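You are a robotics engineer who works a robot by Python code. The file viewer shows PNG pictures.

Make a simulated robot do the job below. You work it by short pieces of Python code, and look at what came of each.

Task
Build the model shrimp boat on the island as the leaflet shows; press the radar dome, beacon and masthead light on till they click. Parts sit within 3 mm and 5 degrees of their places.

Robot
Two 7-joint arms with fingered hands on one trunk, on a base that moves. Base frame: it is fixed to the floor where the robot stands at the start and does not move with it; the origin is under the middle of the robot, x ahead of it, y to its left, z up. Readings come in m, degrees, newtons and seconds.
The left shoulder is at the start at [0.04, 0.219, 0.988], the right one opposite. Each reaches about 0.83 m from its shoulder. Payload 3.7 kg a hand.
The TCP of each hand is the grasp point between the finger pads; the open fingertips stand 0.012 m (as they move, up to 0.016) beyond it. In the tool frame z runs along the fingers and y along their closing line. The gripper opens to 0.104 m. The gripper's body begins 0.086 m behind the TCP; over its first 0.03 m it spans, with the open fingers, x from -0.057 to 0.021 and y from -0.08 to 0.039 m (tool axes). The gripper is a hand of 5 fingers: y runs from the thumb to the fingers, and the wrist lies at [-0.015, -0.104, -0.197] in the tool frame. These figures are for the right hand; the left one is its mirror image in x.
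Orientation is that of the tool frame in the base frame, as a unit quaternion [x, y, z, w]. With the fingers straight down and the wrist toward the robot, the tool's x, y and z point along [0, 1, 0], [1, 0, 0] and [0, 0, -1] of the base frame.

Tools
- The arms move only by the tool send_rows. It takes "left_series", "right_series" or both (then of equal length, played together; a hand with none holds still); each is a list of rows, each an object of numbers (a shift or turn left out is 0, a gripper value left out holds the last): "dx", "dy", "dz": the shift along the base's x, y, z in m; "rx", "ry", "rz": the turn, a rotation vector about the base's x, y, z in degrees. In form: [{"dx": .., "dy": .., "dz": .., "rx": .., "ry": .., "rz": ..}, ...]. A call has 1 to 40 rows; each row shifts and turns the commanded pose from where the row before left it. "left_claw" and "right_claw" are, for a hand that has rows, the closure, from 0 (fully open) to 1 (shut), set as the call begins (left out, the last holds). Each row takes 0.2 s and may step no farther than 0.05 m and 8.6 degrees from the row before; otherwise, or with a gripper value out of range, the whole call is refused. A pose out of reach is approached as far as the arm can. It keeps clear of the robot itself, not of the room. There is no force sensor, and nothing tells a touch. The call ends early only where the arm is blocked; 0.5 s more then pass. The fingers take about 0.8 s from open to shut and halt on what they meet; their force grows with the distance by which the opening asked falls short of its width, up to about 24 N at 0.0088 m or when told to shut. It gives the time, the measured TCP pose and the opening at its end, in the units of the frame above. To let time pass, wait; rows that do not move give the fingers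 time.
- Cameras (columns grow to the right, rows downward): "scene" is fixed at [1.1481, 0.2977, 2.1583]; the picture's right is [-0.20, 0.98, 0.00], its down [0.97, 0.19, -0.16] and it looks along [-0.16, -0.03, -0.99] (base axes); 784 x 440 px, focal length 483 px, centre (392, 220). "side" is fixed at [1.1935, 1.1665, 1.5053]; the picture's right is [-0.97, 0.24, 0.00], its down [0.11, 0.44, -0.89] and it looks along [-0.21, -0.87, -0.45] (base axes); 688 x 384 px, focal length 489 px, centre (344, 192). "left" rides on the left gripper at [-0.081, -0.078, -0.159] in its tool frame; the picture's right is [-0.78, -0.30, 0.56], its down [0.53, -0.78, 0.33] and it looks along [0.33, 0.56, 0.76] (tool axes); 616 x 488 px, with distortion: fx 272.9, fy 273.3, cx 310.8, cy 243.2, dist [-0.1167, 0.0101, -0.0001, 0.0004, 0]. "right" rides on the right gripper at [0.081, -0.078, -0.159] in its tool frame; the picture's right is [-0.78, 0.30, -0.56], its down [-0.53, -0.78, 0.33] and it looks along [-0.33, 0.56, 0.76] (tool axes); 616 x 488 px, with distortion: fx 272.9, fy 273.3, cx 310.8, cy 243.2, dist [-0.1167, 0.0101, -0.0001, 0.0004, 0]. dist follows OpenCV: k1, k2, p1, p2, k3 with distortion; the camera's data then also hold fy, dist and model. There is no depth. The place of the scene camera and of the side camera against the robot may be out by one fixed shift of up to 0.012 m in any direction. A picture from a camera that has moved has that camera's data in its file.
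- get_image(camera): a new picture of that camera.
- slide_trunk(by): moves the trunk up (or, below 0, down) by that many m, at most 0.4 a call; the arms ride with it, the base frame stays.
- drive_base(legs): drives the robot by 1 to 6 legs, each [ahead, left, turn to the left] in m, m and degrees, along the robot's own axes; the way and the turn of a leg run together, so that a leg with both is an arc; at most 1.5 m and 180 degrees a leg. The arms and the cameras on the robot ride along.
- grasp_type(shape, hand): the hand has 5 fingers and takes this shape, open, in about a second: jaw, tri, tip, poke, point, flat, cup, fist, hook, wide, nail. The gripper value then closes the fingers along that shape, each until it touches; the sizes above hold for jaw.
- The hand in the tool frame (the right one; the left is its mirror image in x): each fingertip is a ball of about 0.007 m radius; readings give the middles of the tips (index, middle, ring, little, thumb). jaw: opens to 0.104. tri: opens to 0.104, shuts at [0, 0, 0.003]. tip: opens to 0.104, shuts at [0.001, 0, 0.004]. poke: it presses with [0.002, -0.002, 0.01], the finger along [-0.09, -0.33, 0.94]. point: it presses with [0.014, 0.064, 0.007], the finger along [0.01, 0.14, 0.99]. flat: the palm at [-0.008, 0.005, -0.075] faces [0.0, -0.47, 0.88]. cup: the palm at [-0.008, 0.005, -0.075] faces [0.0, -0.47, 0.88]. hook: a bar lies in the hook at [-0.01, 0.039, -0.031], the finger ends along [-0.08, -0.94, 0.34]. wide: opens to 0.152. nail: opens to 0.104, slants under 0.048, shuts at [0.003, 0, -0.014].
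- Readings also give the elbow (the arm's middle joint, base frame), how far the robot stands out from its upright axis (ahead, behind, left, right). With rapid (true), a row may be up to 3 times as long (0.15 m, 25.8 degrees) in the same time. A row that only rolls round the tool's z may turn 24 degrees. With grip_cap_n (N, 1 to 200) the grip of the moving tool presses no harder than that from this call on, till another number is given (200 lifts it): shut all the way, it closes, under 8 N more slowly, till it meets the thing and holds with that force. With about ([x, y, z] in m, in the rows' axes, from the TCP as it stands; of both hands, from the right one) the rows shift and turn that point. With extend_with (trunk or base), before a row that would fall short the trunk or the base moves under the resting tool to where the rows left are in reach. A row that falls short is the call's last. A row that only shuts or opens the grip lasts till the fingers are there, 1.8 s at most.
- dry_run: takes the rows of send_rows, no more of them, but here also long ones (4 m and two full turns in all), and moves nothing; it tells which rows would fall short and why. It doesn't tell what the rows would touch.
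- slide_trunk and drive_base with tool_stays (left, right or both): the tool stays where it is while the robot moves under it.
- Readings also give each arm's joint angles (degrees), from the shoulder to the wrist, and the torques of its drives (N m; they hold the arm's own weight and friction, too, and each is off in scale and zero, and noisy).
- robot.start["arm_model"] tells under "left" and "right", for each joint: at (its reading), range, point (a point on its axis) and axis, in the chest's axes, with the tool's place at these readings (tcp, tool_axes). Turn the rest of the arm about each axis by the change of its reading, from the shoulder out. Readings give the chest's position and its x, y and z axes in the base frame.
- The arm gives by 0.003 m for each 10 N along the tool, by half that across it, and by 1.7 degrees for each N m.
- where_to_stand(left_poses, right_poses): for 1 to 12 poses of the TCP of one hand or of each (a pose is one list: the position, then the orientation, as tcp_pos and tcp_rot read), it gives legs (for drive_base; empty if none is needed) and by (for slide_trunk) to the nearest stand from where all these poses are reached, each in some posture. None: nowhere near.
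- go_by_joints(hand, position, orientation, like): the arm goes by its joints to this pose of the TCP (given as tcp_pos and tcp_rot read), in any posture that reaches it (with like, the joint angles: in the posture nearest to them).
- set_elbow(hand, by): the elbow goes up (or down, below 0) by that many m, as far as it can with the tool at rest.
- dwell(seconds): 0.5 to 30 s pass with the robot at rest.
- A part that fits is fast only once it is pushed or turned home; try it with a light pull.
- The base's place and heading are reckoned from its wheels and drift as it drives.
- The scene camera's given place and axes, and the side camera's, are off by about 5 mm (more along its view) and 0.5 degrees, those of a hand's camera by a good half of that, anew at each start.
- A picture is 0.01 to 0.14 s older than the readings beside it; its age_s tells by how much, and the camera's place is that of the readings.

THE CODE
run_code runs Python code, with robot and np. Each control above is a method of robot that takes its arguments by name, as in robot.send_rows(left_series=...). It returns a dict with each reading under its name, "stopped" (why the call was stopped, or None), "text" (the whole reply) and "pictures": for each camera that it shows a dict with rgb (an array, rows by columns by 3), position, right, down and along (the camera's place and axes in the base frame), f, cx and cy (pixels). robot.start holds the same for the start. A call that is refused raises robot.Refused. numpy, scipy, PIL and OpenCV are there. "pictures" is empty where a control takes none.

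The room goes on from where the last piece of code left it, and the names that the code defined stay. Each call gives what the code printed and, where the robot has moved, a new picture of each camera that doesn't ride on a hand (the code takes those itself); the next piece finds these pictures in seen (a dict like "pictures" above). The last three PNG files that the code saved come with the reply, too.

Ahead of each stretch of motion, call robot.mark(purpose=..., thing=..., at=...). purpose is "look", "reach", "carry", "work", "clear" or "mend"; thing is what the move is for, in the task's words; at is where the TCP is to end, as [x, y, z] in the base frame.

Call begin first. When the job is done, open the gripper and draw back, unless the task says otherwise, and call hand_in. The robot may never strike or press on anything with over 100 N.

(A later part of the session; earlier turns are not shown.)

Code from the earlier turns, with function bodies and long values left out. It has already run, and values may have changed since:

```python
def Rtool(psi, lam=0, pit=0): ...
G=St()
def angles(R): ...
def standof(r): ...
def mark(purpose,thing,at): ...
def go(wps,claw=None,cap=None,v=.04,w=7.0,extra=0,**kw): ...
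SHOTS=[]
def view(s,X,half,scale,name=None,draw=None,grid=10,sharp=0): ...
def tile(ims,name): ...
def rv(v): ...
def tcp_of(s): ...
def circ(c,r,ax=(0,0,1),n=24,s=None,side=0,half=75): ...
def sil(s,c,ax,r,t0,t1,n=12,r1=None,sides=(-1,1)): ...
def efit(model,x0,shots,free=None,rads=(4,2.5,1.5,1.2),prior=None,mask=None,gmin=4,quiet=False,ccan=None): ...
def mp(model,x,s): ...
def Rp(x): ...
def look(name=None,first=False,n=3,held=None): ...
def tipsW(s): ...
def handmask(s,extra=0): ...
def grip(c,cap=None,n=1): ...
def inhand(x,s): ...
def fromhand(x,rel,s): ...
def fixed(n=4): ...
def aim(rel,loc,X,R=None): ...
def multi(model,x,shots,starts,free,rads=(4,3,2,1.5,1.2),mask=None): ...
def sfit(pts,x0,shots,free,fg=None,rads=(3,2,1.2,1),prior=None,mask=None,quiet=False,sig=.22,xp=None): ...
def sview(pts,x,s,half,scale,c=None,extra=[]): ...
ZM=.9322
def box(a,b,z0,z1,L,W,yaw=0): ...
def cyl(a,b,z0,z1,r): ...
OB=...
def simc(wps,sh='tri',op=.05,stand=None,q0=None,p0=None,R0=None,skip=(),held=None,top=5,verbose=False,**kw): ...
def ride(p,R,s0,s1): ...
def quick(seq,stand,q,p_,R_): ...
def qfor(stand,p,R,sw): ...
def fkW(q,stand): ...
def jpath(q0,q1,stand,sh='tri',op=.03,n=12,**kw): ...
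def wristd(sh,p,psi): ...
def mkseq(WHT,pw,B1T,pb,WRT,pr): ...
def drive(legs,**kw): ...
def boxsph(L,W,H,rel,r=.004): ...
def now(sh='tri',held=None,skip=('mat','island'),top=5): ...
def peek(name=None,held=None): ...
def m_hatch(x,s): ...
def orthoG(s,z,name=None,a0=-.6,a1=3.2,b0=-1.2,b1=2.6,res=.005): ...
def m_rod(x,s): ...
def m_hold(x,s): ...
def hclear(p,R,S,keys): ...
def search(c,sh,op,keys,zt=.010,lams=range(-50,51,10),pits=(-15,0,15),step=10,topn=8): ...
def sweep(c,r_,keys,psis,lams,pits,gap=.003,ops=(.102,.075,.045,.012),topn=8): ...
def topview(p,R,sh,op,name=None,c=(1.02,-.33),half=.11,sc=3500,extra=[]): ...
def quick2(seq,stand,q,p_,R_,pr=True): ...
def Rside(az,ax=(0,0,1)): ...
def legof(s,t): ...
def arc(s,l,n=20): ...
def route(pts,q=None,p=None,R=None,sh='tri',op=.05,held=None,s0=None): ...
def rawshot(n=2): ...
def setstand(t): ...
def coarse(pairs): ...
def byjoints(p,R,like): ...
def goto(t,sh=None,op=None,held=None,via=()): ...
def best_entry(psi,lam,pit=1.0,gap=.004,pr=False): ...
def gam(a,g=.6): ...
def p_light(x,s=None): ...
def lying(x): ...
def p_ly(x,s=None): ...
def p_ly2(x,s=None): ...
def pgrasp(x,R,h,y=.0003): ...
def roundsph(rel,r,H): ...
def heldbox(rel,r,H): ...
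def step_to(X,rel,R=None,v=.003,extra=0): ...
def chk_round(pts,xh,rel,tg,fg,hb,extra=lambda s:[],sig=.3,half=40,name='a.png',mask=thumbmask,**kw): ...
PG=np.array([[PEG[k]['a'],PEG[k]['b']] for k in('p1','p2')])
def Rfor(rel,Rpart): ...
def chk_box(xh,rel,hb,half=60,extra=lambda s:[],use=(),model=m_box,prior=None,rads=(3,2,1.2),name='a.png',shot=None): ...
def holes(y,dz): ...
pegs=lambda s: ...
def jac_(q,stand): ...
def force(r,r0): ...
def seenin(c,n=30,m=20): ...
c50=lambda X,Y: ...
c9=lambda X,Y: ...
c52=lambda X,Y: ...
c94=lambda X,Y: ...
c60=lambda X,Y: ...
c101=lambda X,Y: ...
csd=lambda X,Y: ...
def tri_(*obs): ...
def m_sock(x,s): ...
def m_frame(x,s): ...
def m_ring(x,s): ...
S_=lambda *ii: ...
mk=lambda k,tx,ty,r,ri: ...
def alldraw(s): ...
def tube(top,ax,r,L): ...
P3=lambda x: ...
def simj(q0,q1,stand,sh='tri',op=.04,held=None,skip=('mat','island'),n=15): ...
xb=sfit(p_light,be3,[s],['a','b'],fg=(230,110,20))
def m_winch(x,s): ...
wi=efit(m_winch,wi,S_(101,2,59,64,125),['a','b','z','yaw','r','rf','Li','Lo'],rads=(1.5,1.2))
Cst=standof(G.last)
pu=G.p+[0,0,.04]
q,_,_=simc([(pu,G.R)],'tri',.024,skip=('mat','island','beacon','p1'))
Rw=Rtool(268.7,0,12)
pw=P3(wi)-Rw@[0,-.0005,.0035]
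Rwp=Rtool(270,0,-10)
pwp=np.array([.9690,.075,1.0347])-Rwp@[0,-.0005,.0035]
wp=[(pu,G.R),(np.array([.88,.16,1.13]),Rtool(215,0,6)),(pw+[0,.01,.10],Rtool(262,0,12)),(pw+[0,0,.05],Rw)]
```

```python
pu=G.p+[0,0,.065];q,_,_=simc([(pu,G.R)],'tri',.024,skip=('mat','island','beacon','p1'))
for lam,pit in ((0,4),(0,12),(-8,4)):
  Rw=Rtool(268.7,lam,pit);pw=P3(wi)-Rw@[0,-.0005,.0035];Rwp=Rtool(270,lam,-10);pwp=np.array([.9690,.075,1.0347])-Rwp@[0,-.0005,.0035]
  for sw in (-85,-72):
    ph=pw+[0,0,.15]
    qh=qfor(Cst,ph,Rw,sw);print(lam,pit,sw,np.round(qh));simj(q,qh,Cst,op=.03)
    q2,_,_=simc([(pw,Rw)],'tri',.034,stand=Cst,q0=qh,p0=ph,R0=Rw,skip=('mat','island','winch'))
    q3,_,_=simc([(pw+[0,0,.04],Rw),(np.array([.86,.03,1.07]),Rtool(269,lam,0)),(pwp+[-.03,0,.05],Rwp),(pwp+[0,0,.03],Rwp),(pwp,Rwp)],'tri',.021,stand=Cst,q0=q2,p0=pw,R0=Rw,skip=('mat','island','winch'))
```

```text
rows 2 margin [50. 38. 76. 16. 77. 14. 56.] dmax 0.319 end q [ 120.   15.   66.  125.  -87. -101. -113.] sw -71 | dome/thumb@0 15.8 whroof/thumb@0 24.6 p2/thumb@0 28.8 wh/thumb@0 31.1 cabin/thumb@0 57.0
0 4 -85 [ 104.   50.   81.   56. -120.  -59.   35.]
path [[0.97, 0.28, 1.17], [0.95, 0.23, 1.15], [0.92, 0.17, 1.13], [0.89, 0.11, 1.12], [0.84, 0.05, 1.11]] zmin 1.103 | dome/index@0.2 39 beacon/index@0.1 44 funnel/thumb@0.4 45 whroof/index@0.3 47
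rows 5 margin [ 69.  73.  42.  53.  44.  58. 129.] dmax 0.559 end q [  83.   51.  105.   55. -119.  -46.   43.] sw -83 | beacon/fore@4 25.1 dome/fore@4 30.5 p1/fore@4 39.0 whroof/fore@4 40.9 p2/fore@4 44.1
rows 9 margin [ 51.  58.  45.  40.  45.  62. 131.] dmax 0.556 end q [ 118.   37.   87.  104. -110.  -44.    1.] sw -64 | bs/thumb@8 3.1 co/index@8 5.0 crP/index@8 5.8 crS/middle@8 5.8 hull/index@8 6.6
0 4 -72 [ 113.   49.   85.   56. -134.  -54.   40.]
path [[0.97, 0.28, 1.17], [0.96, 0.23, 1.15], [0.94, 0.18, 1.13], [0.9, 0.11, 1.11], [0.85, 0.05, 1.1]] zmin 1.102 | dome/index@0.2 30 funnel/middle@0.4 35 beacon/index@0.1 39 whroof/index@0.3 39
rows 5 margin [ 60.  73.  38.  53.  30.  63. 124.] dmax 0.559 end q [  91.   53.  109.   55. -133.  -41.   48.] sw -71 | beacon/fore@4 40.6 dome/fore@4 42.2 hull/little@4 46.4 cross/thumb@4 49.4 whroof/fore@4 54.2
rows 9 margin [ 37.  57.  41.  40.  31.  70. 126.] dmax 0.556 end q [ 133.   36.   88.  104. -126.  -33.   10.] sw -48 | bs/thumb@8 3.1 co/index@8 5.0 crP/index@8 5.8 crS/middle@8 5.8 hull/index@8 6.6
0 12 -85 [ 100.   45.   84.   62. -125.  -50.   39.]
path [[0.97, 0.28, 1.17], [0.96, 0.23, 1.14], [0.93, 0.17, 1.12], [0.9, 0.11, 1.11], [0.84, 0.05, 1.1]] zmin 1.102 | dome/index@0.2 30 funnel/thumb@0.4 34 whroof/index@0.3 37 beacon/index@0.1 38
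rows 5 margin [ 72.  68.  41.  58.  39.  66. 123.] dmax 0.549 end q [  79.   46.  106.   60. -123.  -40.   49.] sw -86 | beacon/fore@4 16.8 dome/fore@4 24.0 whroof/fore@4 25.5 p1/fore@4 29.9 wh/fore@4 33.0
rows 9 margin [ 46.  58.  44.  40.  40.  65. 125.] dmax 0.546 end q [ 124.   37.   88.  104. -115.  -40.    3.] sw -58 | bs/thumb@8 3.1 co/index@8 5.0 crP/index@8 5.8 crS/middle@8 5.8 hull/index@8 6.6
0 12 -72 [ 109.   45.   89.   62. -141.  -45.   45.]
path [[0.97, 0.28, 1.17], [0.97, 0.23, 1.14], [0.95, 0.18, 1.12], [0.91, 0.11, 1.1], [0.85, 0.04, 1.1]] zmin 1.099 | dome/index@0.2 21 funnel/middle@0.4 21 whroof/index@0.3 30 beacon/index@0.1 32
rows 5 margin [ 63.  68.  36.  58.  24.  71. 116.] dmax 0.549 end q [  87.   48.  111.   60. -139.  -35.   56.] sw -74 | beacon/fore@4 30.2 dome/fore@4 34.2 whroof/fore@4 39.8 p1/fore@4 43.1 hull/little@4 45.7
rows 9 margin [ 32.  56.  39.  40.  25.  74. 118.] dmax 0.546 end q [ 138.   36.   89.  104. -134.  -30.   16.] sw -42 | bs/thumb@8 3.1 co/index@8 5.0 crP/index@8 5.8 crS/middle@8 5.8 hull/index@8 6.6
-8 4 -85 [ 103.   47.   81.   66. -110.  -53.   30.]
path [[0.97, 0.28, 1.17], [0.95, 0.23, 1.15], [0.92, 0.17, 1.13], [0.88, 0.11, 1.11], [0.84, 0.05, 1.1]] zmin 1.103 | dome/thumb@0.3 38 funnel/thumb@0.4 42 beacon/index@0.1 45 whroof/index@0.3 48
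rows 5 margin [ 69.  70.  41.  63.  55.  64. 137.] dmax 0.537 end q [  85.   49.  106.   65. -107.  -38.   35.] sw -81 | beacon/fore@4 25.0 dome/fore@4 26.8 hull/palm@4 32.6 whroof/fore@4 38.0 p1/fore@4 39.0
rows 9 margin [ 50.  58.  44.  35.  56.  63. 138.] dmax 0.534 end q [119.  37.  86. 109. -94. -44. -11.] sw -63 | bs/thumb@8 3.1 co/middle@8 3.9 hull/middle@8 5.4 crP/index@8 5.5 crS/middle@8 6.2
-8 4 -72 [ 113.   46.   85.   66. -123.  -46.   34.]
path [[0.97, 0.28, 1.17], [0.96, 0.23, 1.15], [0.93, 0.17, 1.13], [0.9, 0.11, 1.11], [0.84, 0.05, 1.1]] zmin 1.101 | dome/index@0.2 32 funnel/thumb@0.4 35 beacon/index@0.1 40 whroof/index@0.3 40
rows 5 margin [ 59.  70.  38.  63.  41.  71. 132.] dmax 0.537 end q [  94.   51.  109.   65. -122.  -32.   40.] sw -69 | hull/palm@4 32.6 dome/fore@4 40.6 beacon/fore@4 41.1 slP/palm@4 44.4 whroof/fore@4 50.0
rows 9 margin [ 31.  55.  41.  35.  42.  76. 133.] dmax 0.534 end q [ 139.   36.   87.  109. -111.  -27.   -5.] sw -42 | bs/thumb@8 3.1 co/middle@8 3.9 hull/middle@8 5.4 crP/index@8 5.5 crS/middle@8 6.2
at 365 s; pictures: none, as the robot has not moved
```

```python
Rw=Rtool(268.7,0,4);pw=P3(wi)-Rw@[0,-.0005,.0035]
mark('clear','beacon',pu)
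go([(G.p+[0,0,.004],G.R),(pu,G.R)],claw=.80,cap=200,v=.022)
s=look();s['em']=handmask(s);xs=sfit(p_light,dict(xb,a=PG[0][0],b=PG[0][1],z=1.0865),[s],['a','b'],fg=(230,110,20));imA=gam(sview(p_light,xs,s,50,7),.8)
mark('reach','winch',pw)
ph=pw+[0,0,.15];qh=qfor(standof(G.last),ph,Rw,-76)
byjoints(ph,Rw,qh)
simc([(pw,Rw)],'tri',.034,skip=('mat','island','winch'))
go([(pw+[0,0,.04],Rw)],claw=.68)
s=look();s['em']=handmask(s)
wi2=efit(m_winch,wi,[s]+S_(101,2,59),['a','b','z','yaw','r','rf','Li','Lo'],rads=(2,1.5,1.2));now()
tile([imA,gam(view(s,P3(wi2),50,8,draw=[mp(m_winch,wi2,s)]),.75)],'a.png')
```

```text
t 366.3 stop None tcp [0.9715 0.2796 1.1716] [162.1    0.26   1.37] err [0.7 0.7 0.8] w 0.0211 J [124.2, 13.1, 67.3, 125.3, -89.2, -96.4, -112.9] sw -66 d 0.316 leaf 0.486 stand [  1.489   0.516 131.797   1.221]
shot 135 {'g': 426, 'd': 82} med 0.07 sd [0.08 0.17 0.06] TCP [0.9708 0.2797 1.1719] [162.2    0.14   1.41] vs cmd [0.05 0.77 1.1 ] [0.01 0.01 0.06]
sfit n [72] med 0.10 a=969.4(0.1) b=278.8(0.1)
crop 135 u=X/7+306.5 v=Y/7+262.5 (700, 700)
t 370.0 stop None tcp [0.8001 0.0081 1.1024] [-91.31  -0.09   4.15] err [-1.9 -0.2 -0.1] w 0.0211 J [105.4, 49.1, 82.1, 57.6, -122.9, -56.9, 35.7] sw -82 d 0.554 leaf 0.222 stand [  1.489   0.516 131.798   1.224]
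time_s: 370.0
left_tcp_pos: [0.7372, 0.2172, 1.1024]
left_tcp_rot: [0.991, 0.133, 0.004, 0.036]
left_gripper_width: 0.0211
left_shape: tri
left_fingertips: [[-0.0089, 0.0184, 0.004], [0.0082, 0.0173, 0.0035], [0.0254, -0.007, -0.0558], [0.0359, -0.0075, -0.062], [-0.0001, -0.0192, 0.0026]]
left_join
rows 5 margin [ 67.  73.  40.  53.  41.  60. 128.] dmax 0.559 end q [  84.   52.  107.   55. -122.  -45.   44.] sw -81 | beacon/fore@4 29.4 dome/fore@4 33.8 p1/fore@4 43.3 whroof/fore@4 44.6 hull/little@4 46.4
t 371.2 stop None tcp [0.801  0.0074 0.9919] [-91.18  -0.1    4.15] err [-1.  -0.9 -0.6] w 0.0321 J [91.6, 50.1, 99.3, 58.9, -121.6, -47.0, 40.2] sw -80 d 0.551 leaf 0.200 stand [  1.489   0.516 131.798   1.222]
shot 136 {'g': 137, 'd': 0} med 0.12 sd [0.49 0.39 0.48] TCP [0.8015 0.0069 0.9926] [-91.25  -0.04   4.05] vs cmd [-0.55 -1.43  0.07] [-0.04  0.04  0.05]
fit n [47, 61, 62, 61] med 0.16 a=802.2(0.1) b=8.5(0.1) z=949.2(0.1) yaw=-0.85°(0.36) r=9.5(0.1) rf=12.4(0.2) Li=13.1(0.1) Lo=16.6(0.2)
winch/thumb 20.6 hull/little 50.8 beacon/fore 58.5 slP/little 62.7 dome/fore 62.7
crop 136 u=X/8+293.5 v=Y/8+262.5 (800, 800)
at 371 s; pictures: scene, side, a.png
```

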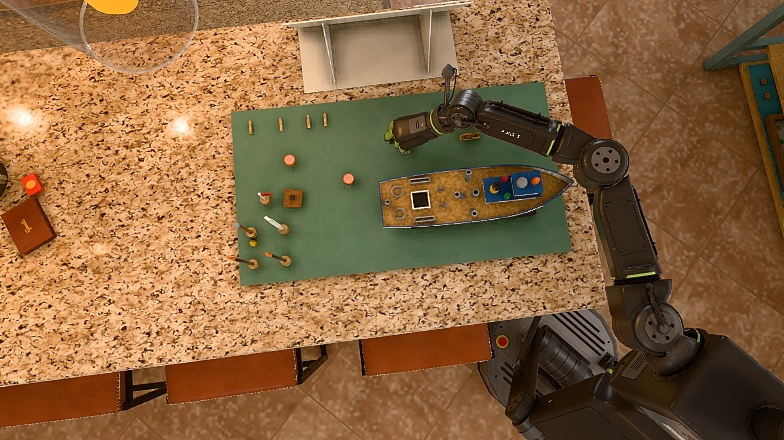

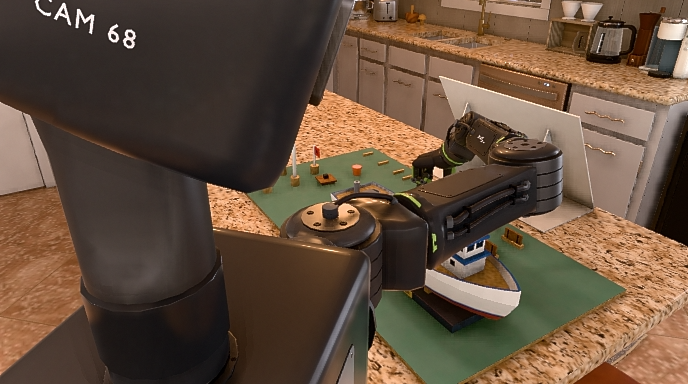

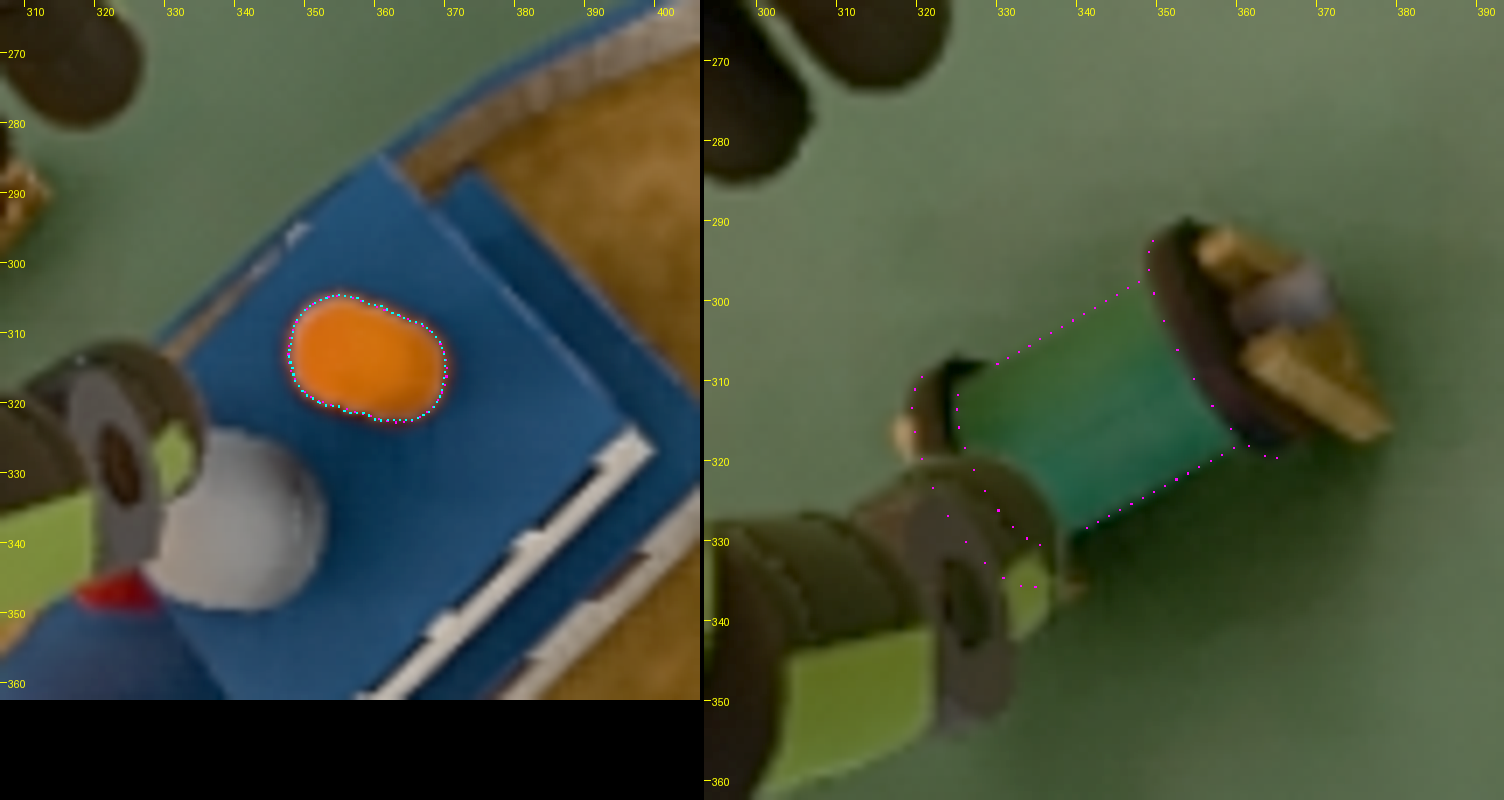

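```python
wi=wi2;Rw=Rtool(269,0,4);pw=P3(wi)-Rw@[.0002,-.0005,.0035]
go([(pw,Rw)],v=.016)
s=look();s['em']=handmask(s);now()
wi3=efit(m_winch,wi,[s],['a','b','yaw'],rads=(2,1.5,1.2));p,R=tcp_of(s);print('in tool',np.round(R.T@(P3(wi3)-p)*1e3,2));print(np.round((tipsW(s)-P3(wi3))*1e3,1)[[0,1,4]])
gam(view(s,P3(wi3),50,8,draw=[mp(m_winch,wi3,s)]),.7).save('a.png')
```

```text
t 372.6 stop None tcp [0.8024 0.0085 0.9522] [-91.29  -0.08   4.04] err [ 0.4  0.2 -0.5] w 0.0321 J [84.9, 50.5, 105.4, 57.5, -120.2, -44.4, 42.5] sw -81 d 0.554 leaf 0.205 stand [  1.489   0.517 131.806   1.222]
shot 137 {'g': 126, 'd': 0} med 0.13 sd [0.19 0.1  0.37] TCP [0.8021 0.0078 0.9527] [-91.3   -0.04   4.07] vs cmd [ 0.11 -0.49  0.02] [-0.07  0.04 -0.3 ]
winch/thumb 2.0 beacon/fore 30.8 dome/fore 35.1 p1/fore 44.7 whroof/fore 45.8
fit n [56] med 0.12 a=802.4(0.1) b=8.1(0.1) yaw=-0.69°(0.48)
in tool [ 0.25 -0.63  3.52]
[[ -9.6 -23.5   0.8]
 [  7.5 -23.9   0.6]
 [  0.7  22.9  -0.6]]
crop 137 u=X/8+266.5 v=Y/8+249.5 (800, 800)
at 373 s; pictures: scene, side, a.png
```

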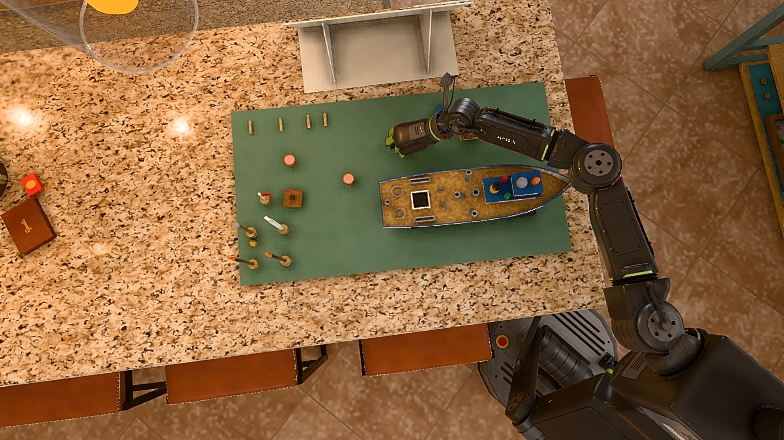

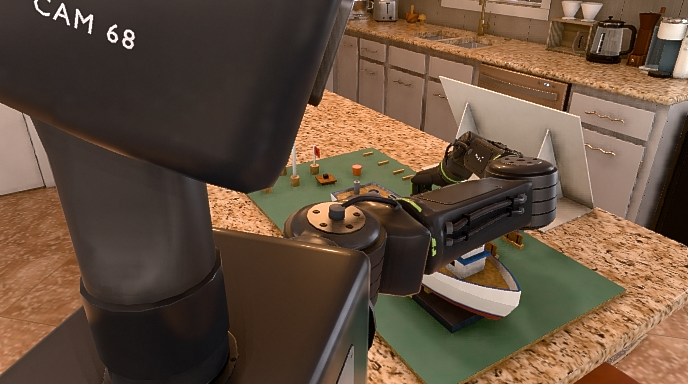

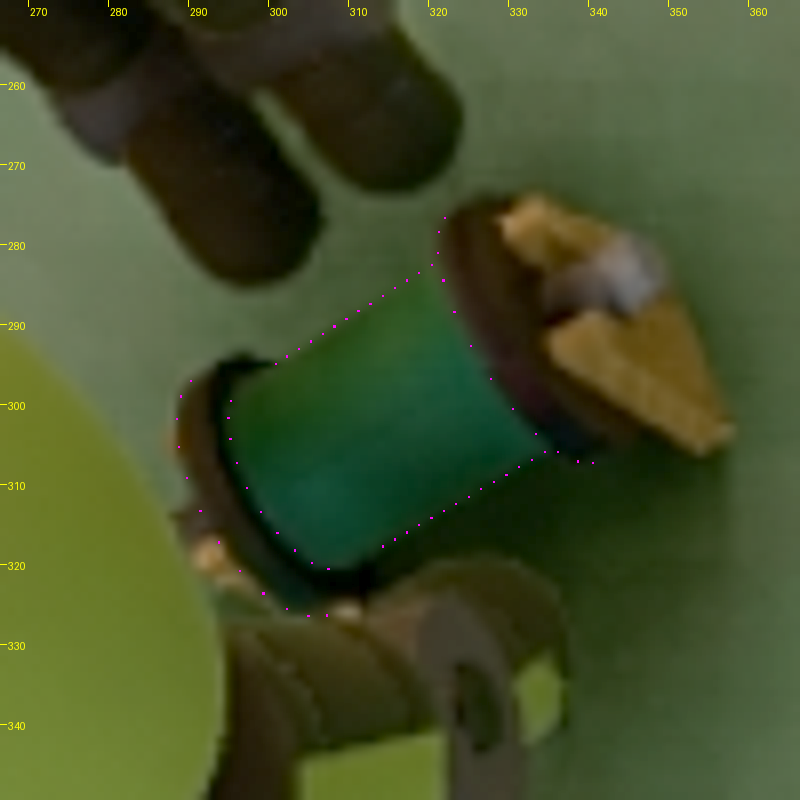

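```python
grip(1,4,n=5)
s=look();s['em']=handmask(s);xw_=efit(m_winch,wi3,[s],['a','b','yaw'],rads=(2,1.5,1.2));relW=inhand(xw_,s);print(relW)
imA=gam(view(s,P3(xw_),45,9,draw=[mp(m_winch,xw_,s)]),.7)
mark('carry','winch',[.969,.075,1.038])
go([(G.p+[0,0,.03],G.R)],v=.012)
hb=np.array([relW[0]+relW[1]@[i*.026,j*.013,k*.013] for i in(-1,1) for j in(-1,1) for k in(-1,1)])
s=look(held=hb);s['em']=handmask(s);y=efit(m_winch,fromhand(xw_,relW,s),[s],['a','b','z','yaw','ty'],rads=(2,1.5,1.2),prior=dict(z=.0007,ty=.05));print(inhand(y,s))
tile([imA,gam(view(s,P3(y),45,9,draw=[mp(m_winch,y,s)]),.7)],'a.png')
```

```text
t 374.5 stop None tcp [0.8022 0.0083 0.9523] [-91.3    0.03   4.05] err [ 0.1  0.5 -0.4] w 0.0165 J [84.9, 50.5, 105.4, 57.4, -120.3, -44.5, 42.5] sw -81 d 0.554 leaf 0.205 stand [  1.489   0.516 131.801   1.222]
tips [[-0.0088, 0.0161, 0.0043], [0.008, 0.0124, 0.0039], [0.0249, -0.0061, -0.0619], [0.0375, -0.0066, -0.0678], [0.0004, -0.016, 0.0035]]
shot 138 {'g': 149, 'd': 0} med 0.08 sd [0.17 0.1  0.32] TCP [0.802  0.0077 0.9527] [-91.32  -0.03   4.08] vs cmd [-0.09 -0.07 -0.03] [-0.   -0.   -0.02]
fit n [22] med 0.12 a=802.8(0.1) b=8.6(0.2) yaw=-0.86°(0.79)
(array([ 0.0007, -0.0012,  0.0034]), array([[ 1.    , -0.008 , -0.0006],
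       [-0.0079, -0.9974,  0.0711],
       [-0.0012, -0.0711, -0.9975]]))
crop 138 u=X/9+271.5 v=Y/9+255.5 (810, 810)
t 375.7 stop None tcp [0.8025 0.0086 0.9807] [-91.3    0.05   3.94] err [ 0.4  0.9 -2. ] w 0.0163 J [91.2, 50.1, 100.7, 59.0, -122.5, -45.9, 40.9] sw -79 d 0.551 leaf 0.201 stand [  1.489   0.516 131.797   1.219]
shot 139 {'g': 169, 'd': 0} med 0.07 sd [0.36 0.32 0.39] TCP [0.802  0.0079 0.9822] [-91.31  -0.05   4.05] vs cmd [-0.04  0.22 -0.47] [0.03 0.01 0.01]
fit n [23] med 0.09 a=802.4(0.5) b=9.5(0.4) z=978.5(0.7) yaw=-0.05°(0.75) ty=1.80°(0.88)
(array([ 0.0004, -0.0018,  0.0035]), array([[ 0.9993, -0.022 ,  0.0306],
       [-0.0241, -0.9972,  0.0704],
       [ 0.029 , -0.071 , -0.9971]]))
crop 139 u=X/9+272.5 v=Y/9+255.5 (810, 810)
at 376 s; pictures: scene, side, a.png
```

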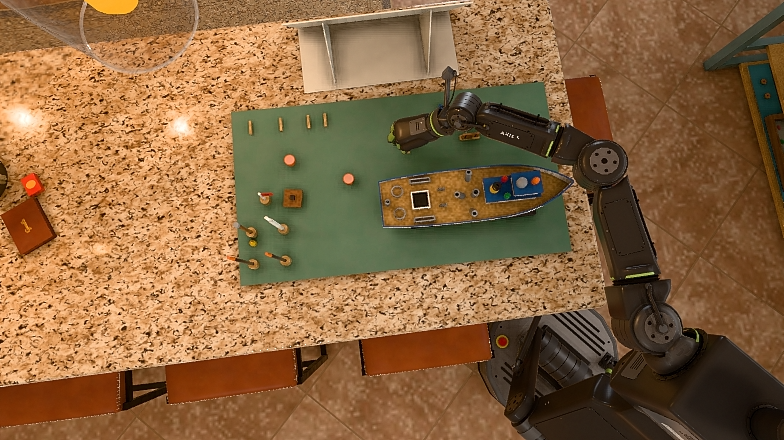

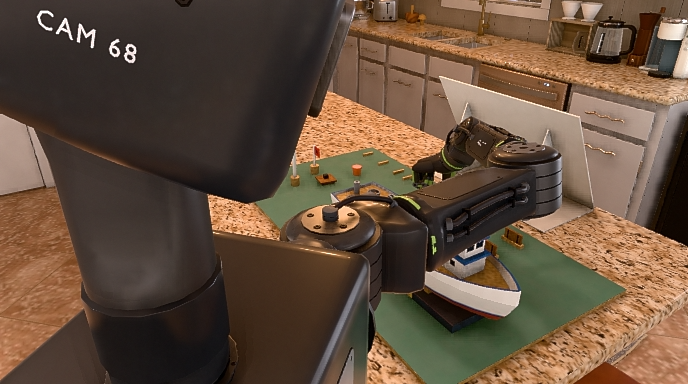

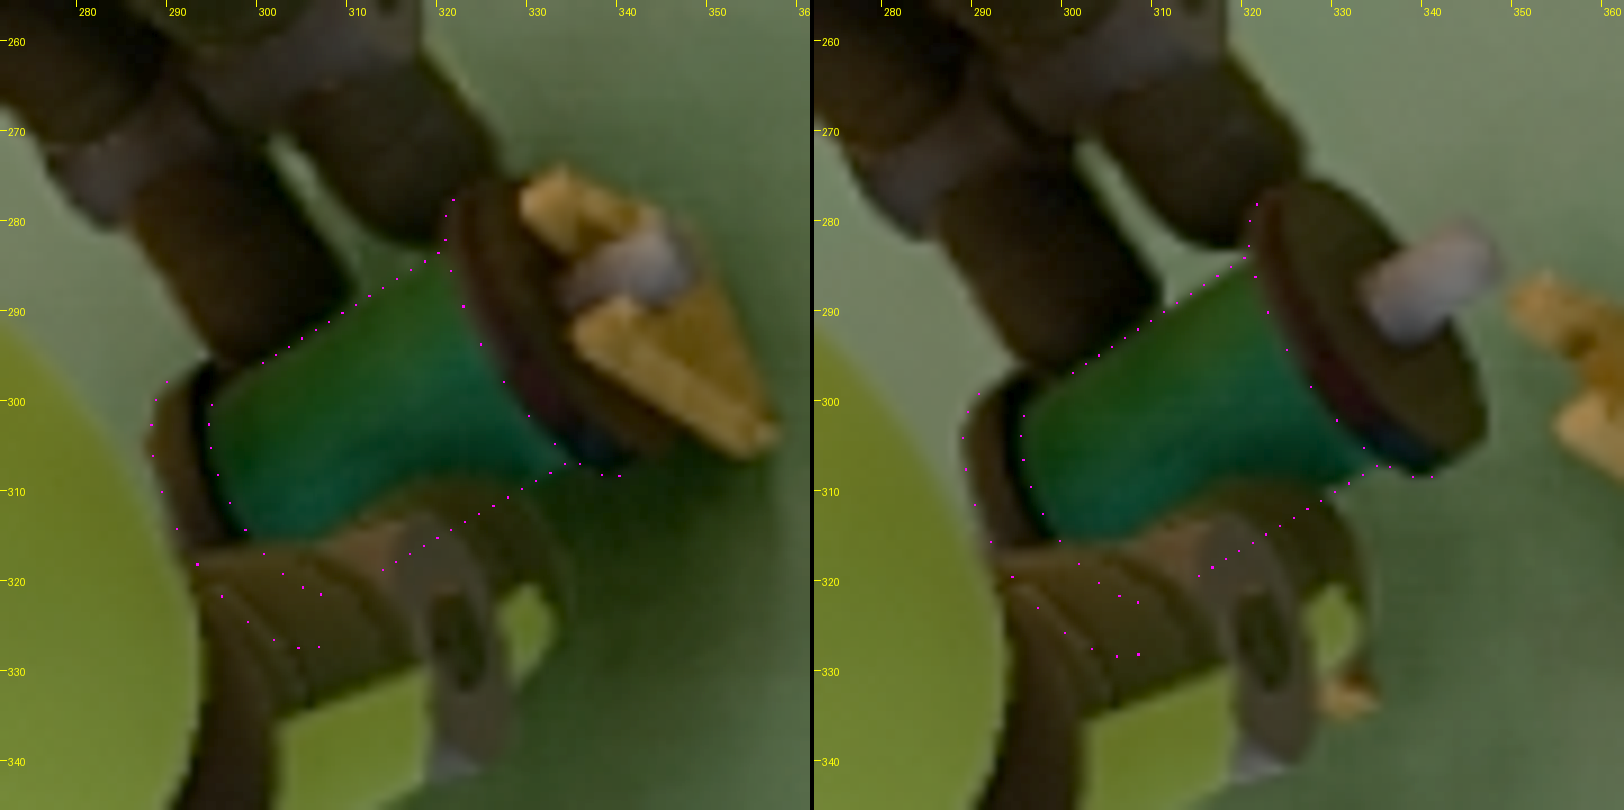

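```python
def m_winch2(x,s):
    ax=Rp(x)[:,0];c=P3(x);sg=np.sign((s['C']-c)@ax)
    return m_winch(x,s)+[circ(c+sg*ax*x['Lo'],x['rf'],ax,30,s,-1,85)]+sil(s,c,ax*sg,x['ra'],x['Lo']+.002,x['La']-.001,6)+[circ(c+sg*ax*x['La'],x['ra'],ax,14,s,-1,70)]
y=efit(m_winch2,dict(fromhand(xw_,relW,s),ra=.003,La=.025),[s],['a','b','z','yaw','ty','ra','La'],rads=(2,1.5,1.2),prior=dict(z=.0005,ty=.03));xw_=y;relW=inhand(y,s);print(relW)
OB['winch']=box(wi['a'],wi['b'],ZM,ZM+.025,.045,.022)
heldW=np.array([np.r_[relW[0]+relW[1]@[t,0,0],r_] for t,r_ in ((-.022,.003),(-.008,.0105),(0,.0105),(.008,.0105),(.022,.003))])
Rwp=Rfor(relW,rv([np.radians(14),0,0]));print(angles(Rwp));tgW=np.array([.9690,.075,1.0347])
pwp=aim(relW,[0,0,0],tgW+[0,0,.024],Rwp)
wp=[(np.array([.83,.02,1.055]),Rtool(269,0,0)),(pwp+[-.06,-.01,.018],Rwp),(pwp,Rwp)]
simc(wp+[(pwp-[0,0,.024],Rwp)],'tri',.02,skip=('mat','island'),held=heldW)
go(wp)
def cradles(s): return [np.vstack([np.array([[a+i*.0018,.075+j,1.0417] for i in np.linspace(-1,1,4) for j in(-.0075,-.0042,.0042,.0075)]) for a in(.9885,.9496)])]
def chkW():
    s=look(held=hb);s['em']=handmask(s);y=efit(m_winch2,fromhand(xw_,relW,s),[s],['a','b','z','yaw','ty'],rads=(2,1.5,1.2),prior=dict(a=.0006,b=.0006,z=.0006,ty=.02))
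    print('off',np.round((P3(y)-tgW)*1e3,2),'axis',np.round(Rp(y)[:,0],3));gam(view(s,P3(y),55,8,draw=[mp(m_winch2,y,s)]+cradles(s)),.7).save('a.png');return y
y=chkW();now(held=heldW)
```

```text
fit n [51] med 0.12 a=802.5(0.3) b=9.6(0.3) z=978.5(0.5) yaw=0.50°(0.47) ty=1.88°(0.54) ra=3.0(0.1) La=25.9(0.2)
(array([ 0.0005, -0.0019,  0.0036]), array([[ 0.999 , -0.0316,  0.0321],
       [-0.0338, -0.997 ,  0.0703],
       [ 0.0297, -0.0713, -0.997 ]]))
[-91.97   1.37  -9.96]
rows 8 margin [ 47.  59.  49.  41.  41.  61. 133.] dmax 0.552 end q [ 122.   37.   87.  103. -114.  -42.    1.] sw -60 | crS/held@7 -2.5 crP/held@7 -2.4 co/index@7 4.5 bs/thumb@7 4.9 hull/index@7 6.4
t 377.5 stop None tcp [0.9689 0.074  1.0619] [-91.58   1.65  -9.85] err [ 0.6  1.4 -0. ] w 0.0163 J [121.9, 34.9, 83.9, 103.2, -115.4, -45.3, 1.3] sw -62 d 0.411 leaf 0.370 stand [  1.489   0.516 131.798   1.224]
shot 140 {'g': 177, 'd': 190} med 0.23 sd [0.05 0.06 0.08] TCP [0.9693 0.0742 1.0622] [-91.57   1.77  -9.93] vs cmd [0.99 1.71 0.27] [-0.04 -0.4   0.32]
fit n [51] med 0.10 a=970.0(0.2) b=76.5(0.2) z=1058.8(0.4) yaw=0.02°(0.40) ty=-0.35°(0.51)
off [ 0.97  1.55 24.1 ] axis [ 1.    -0.     0.006]
crop 140 u=X/8+262.5 v=Y/8+245.5 (880, 880)
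crS/held 8.7 crP/held 9.5 bs/thumb 21.4 co/index 26.5 hull/index 30.9
at 377 s; pictures: scene, side, a.png
```

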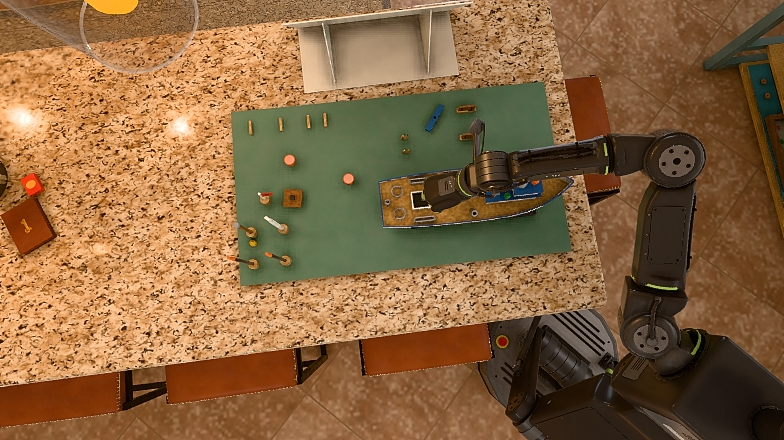

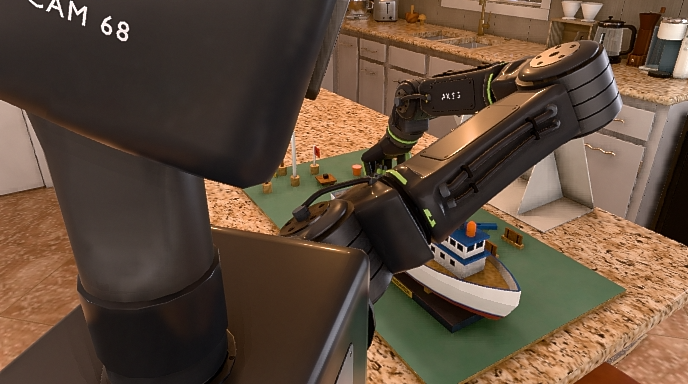

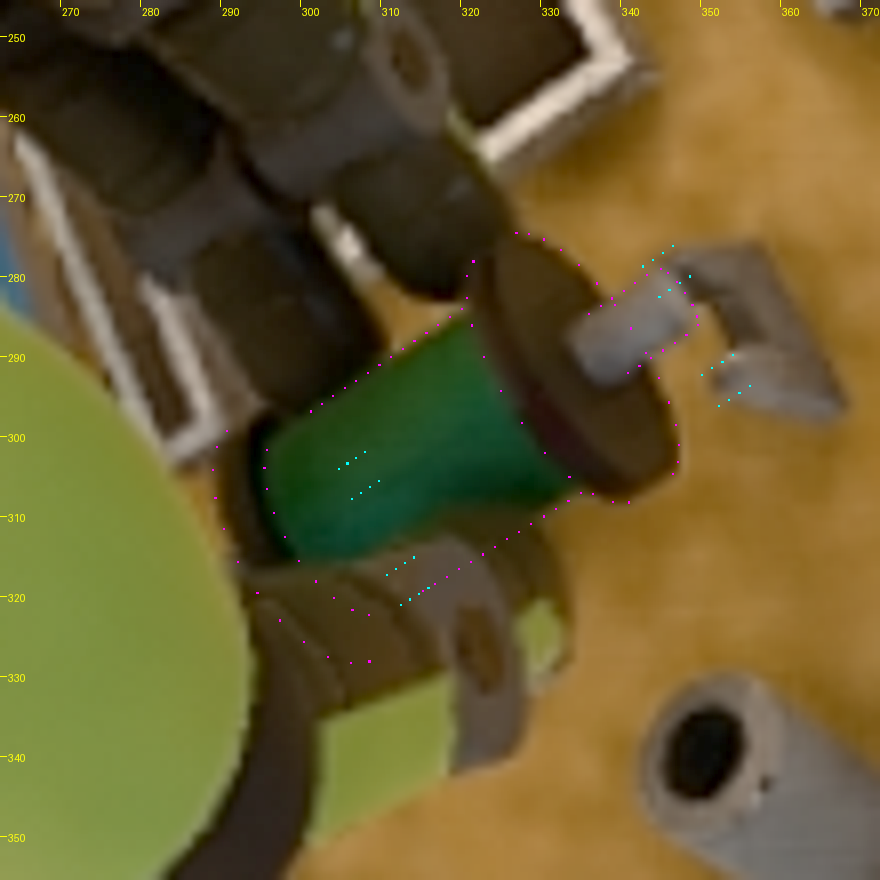

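```python
go([(G.p+[-.0008,-.0012,-.004],G.R)],v=.003)
y=chkW();s=SHOTS[-1]
gam(view(s,[.969,.075,1.035],130,4,draw=alldraw(s)+cradles(s)),.8).save('b.png')
```

```text
t 378.2 stop None tcp [0.9676 0.0716 1.0575] [-91.56   1.8  -10.06] err [-1.  -1.4 -0.7] w 0.0163 J [121.6, 35.4, 84.4, 102.7, -115.3, -45.1, 1.5] sw -62 d 0.413 leaf 0.368 stand [  1.489   0.516 131.8     1.224]
shot 141 {'g': 183, 'd': 144} med 0.18 sd [0.05 0.05 0.08] TCP [0.9681 0.0725 1.0585] [-91.49   1.88  -9.95] vs cmd [-0.48 -0.52  0.25] [ 0.02 -0.11  0.07]
fit n [50] med 0.11 a=968.6(0.2) b=74.9(0.2) z=1055.2(0.4) yaw=0.24°(0.50) ty=-0.51°(0.48)
off [-0.38 -0.13 20.45] axis [1.    0.003 0.01 ]
crop 141 u=X/8+262.5 v=Y/8+245.5 (880, 880)
crop 141 u=X/4+199.5 v=Y/4+171.5 (1040, 1040)
at 378 s; pictures: scene, side, a.png, b.png
```

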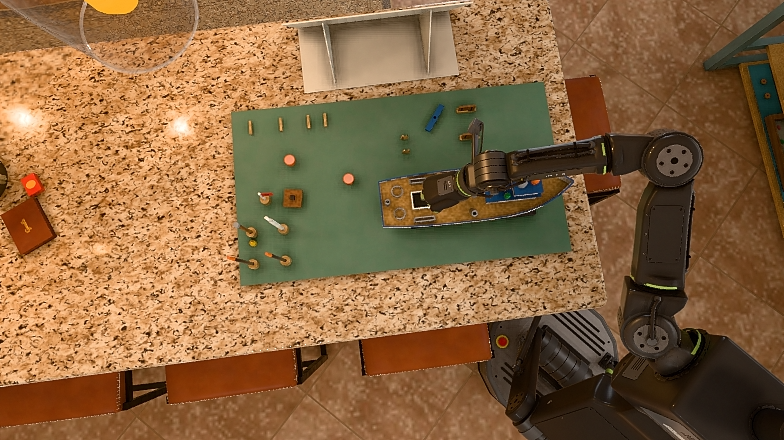

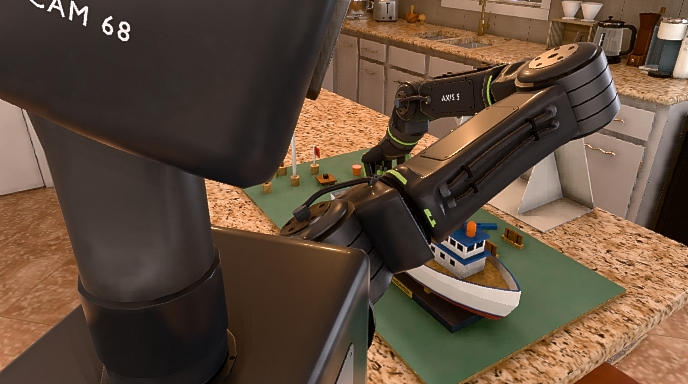

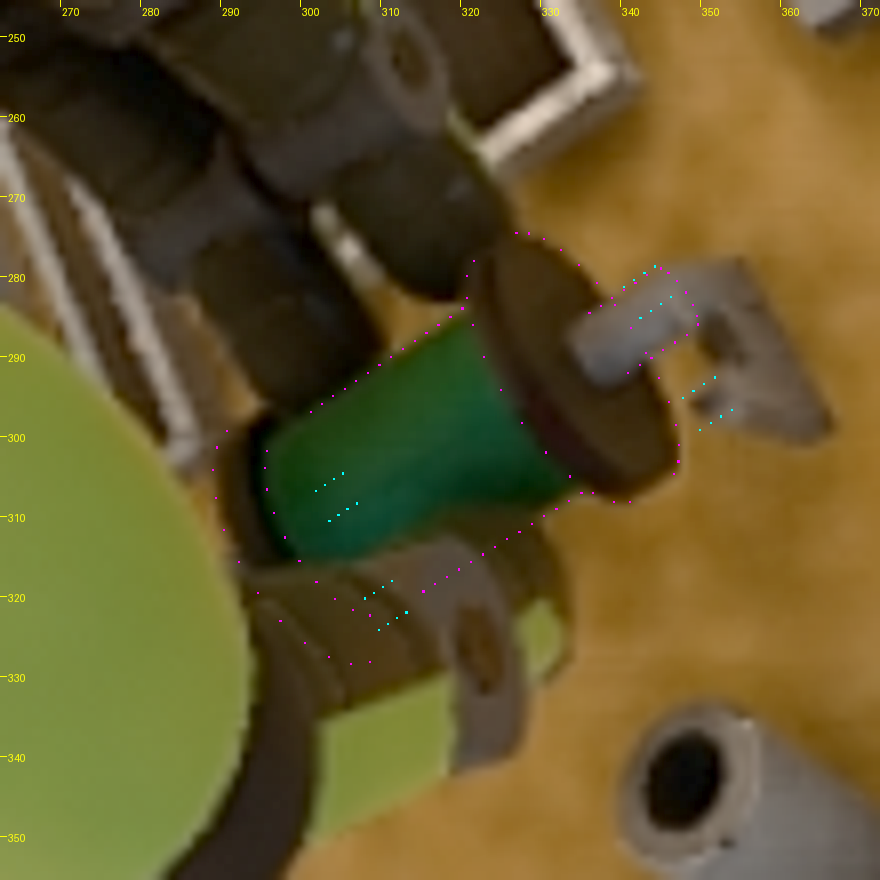

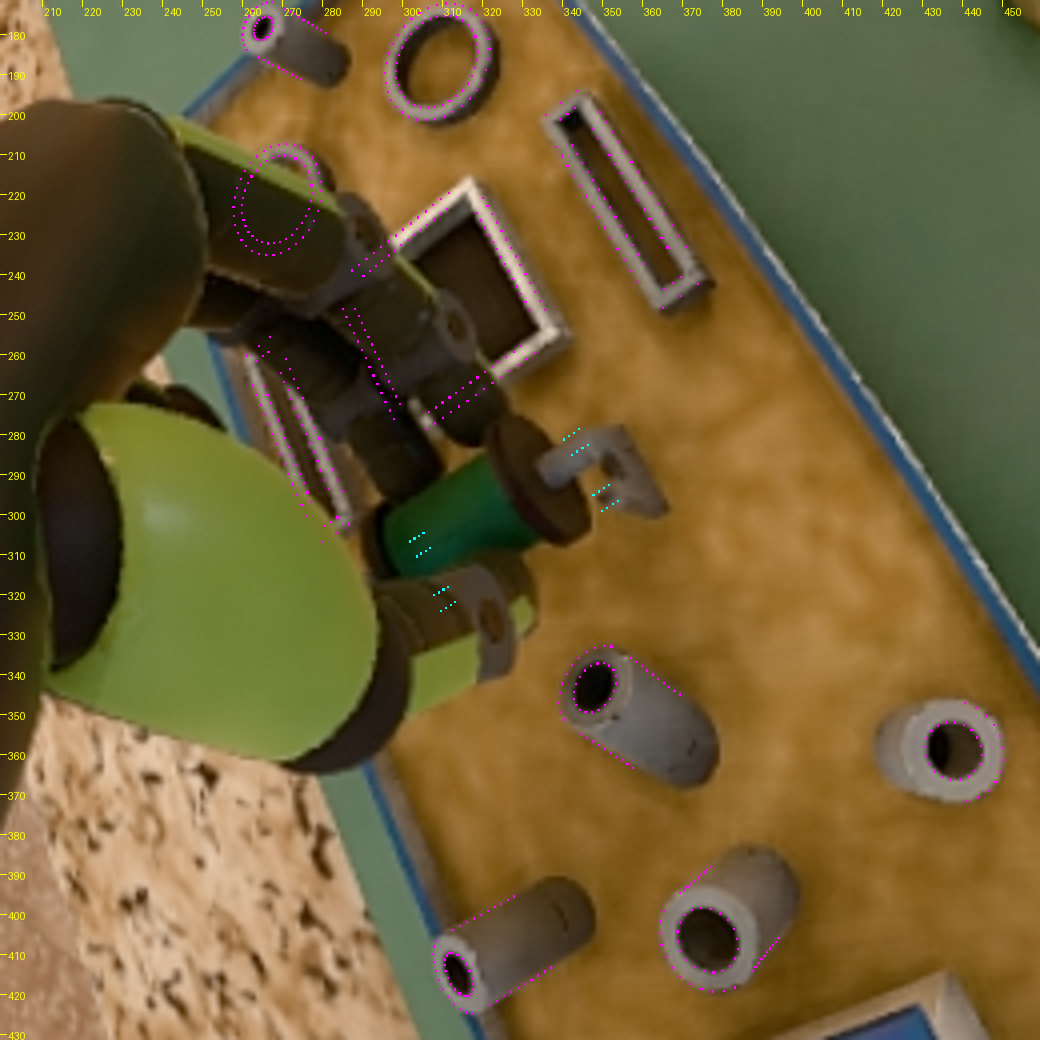

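```python
r00=G.last
go([(G.p+[.0002,0,-.0095],G.R)],v=.004)
y=chkW();print(force(G.last,r00))
```

```text
t 379.4 stop None tcp [0.969  0.0718 1.0492] [-91.56   1.78  -9.95] err [ 0.7 -0.7  0.2] w 0.0137 J [121.1, 35.9, 85.9, 103.1, -114.3, -43.7, 1.1] sw -62 d 0.411 leaf 0.366 stand [  1.489   0.517 131.804   1.224]
shot 142 {'g': 184, 'd': 156} med 0.17 sd [0.05 0.04 0.08] TCP [0.9685 0.0727 1.0491] [-91.47   1.83  -9.91] vs cmd [0.22 0.17 0.1 ] [-0.04  0.05  0.03]
fit n [30] med 0.28 a=969.3(0.4) b=75.1(0.4) z=1047.4(0.8) yaw=-0.76°(0.86) ty=-2.89°(1.14)
off [ 0.31  0.08 12.65] axis [ 0.999 -0.019  0.047]
crop 142 u=X/8+260.5 v=Y/8+246.5 (880, 880)
(array([ 0. ,  1.4, -1.3]), np.float64(-1.8))
at 379 s; pictures: scene, side, a.png
```

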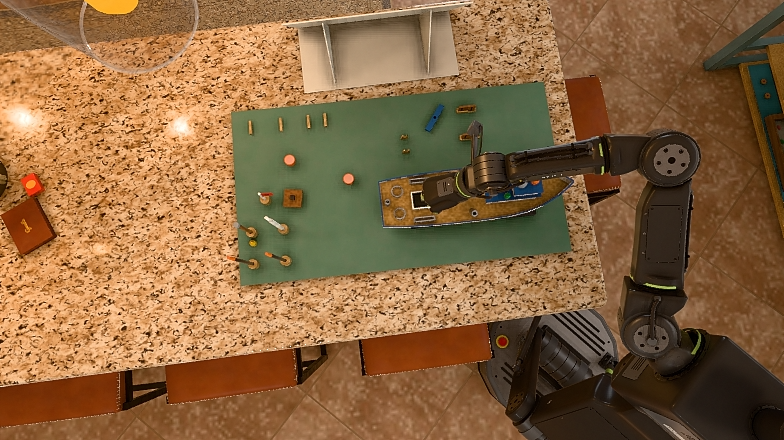

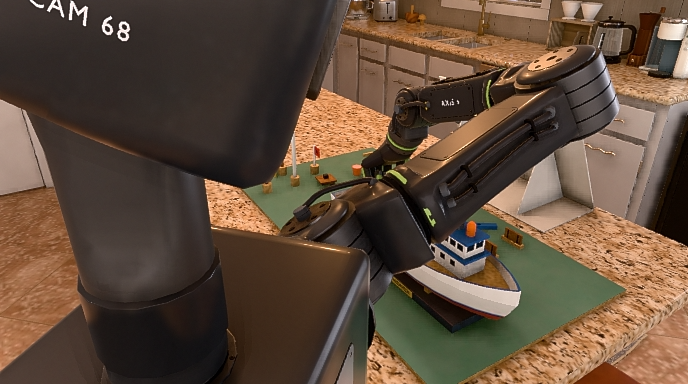

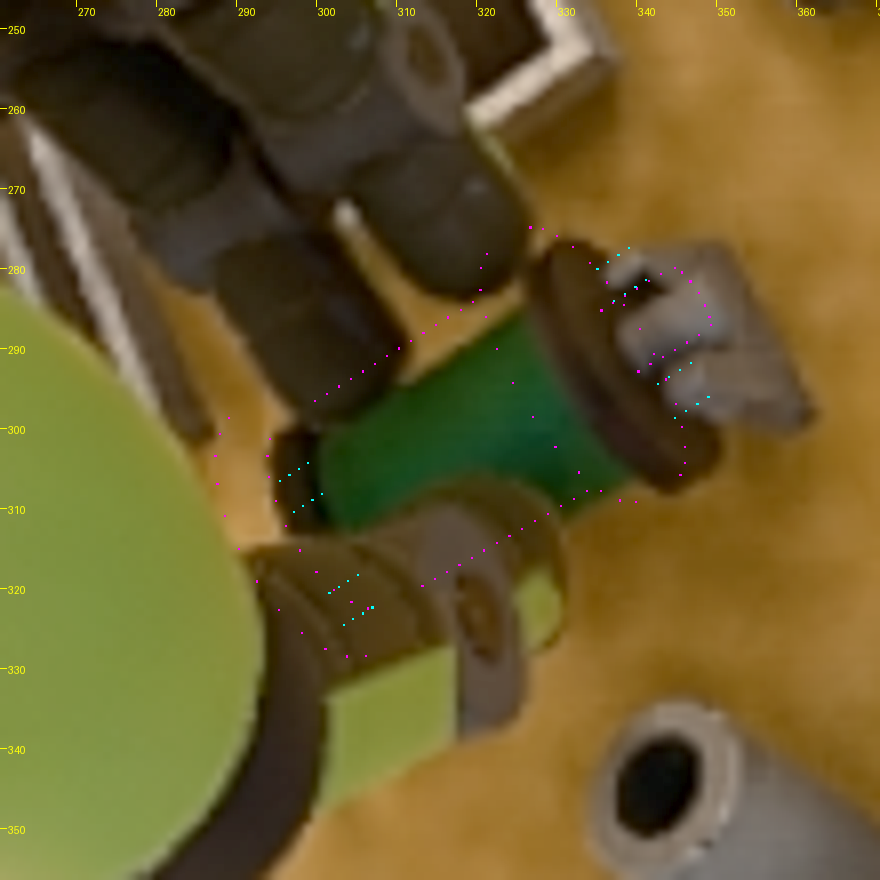

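```python
s=SHOTS[-1];print(G.last['left_fingertips'])
for z0 in (1.0347,1.038,1.041):
    y=multi(m_winch2,dict(xw_,a=.969,b=.075,z=z0,yaw=0,tx=0,ty=0),[s],[dict(a=.969+i) for i in(-.001,0,.001)],['a','b','z','yaw'],rads=(3,2,1.5))
    print('off',np.round((P3(y)-tgW)*1e3,2))
print(np.round((tipsW(s)-P3(y))*1e3,1)[[0,1,4]])
y0=dict(xw_,a=.969,b=.075,z=1.0347,yaw=0,tx=0,ty=0);F=fixed(4)
tile([gam(view(s,P3(y),45,9,draw=[mp(m_winch2,y,s)]),.7),gam(view(s,P3(y),45,9,draw=[mp(m_winch2,y0,s)]),.7)],'a.png')
```

```text
[[-0.0092, 0.0155, 0.0031], [0.0085, 0.012, 0.0039], [0.0249, -0.0061, -0.0619], [0.0362, -0.0068, -0.0674], [0.0019, -0.0126, 0.0028]]
fit n [53] med 0.16 a=969.1(0.3) b=75.0(0.3) z=1039.4(0.7) yaw=-0.78°(0.54)
off [ 0.09 -0.02  4.71]
fit n [53] med 0.16 a=969.1(0.3) b=75.0(0.3) z=1039.4(0.7) yaw=-0.78°(0.54)
off [ 0.1  -0.03  4.69]
fit n [49] med 0.23 a=969.4(0.4) b=74.9(0.3) z=1038.9(0.8) yaw=-0.66°(0.61)
off [ 0.43 -0.12  4.17]
[[-10.4 -16.6   4.2]
 [  7.4 -13.6   4.6]
 [  1.4  10.6   9.7]]
crop 142 u=X/9+276.5 v=Y/9+255.5 (810, 810)
crop 142 u=X/9+276.5 v=Y/9+255.5 (810, 810)
at 379 s; pictures: a.png
```

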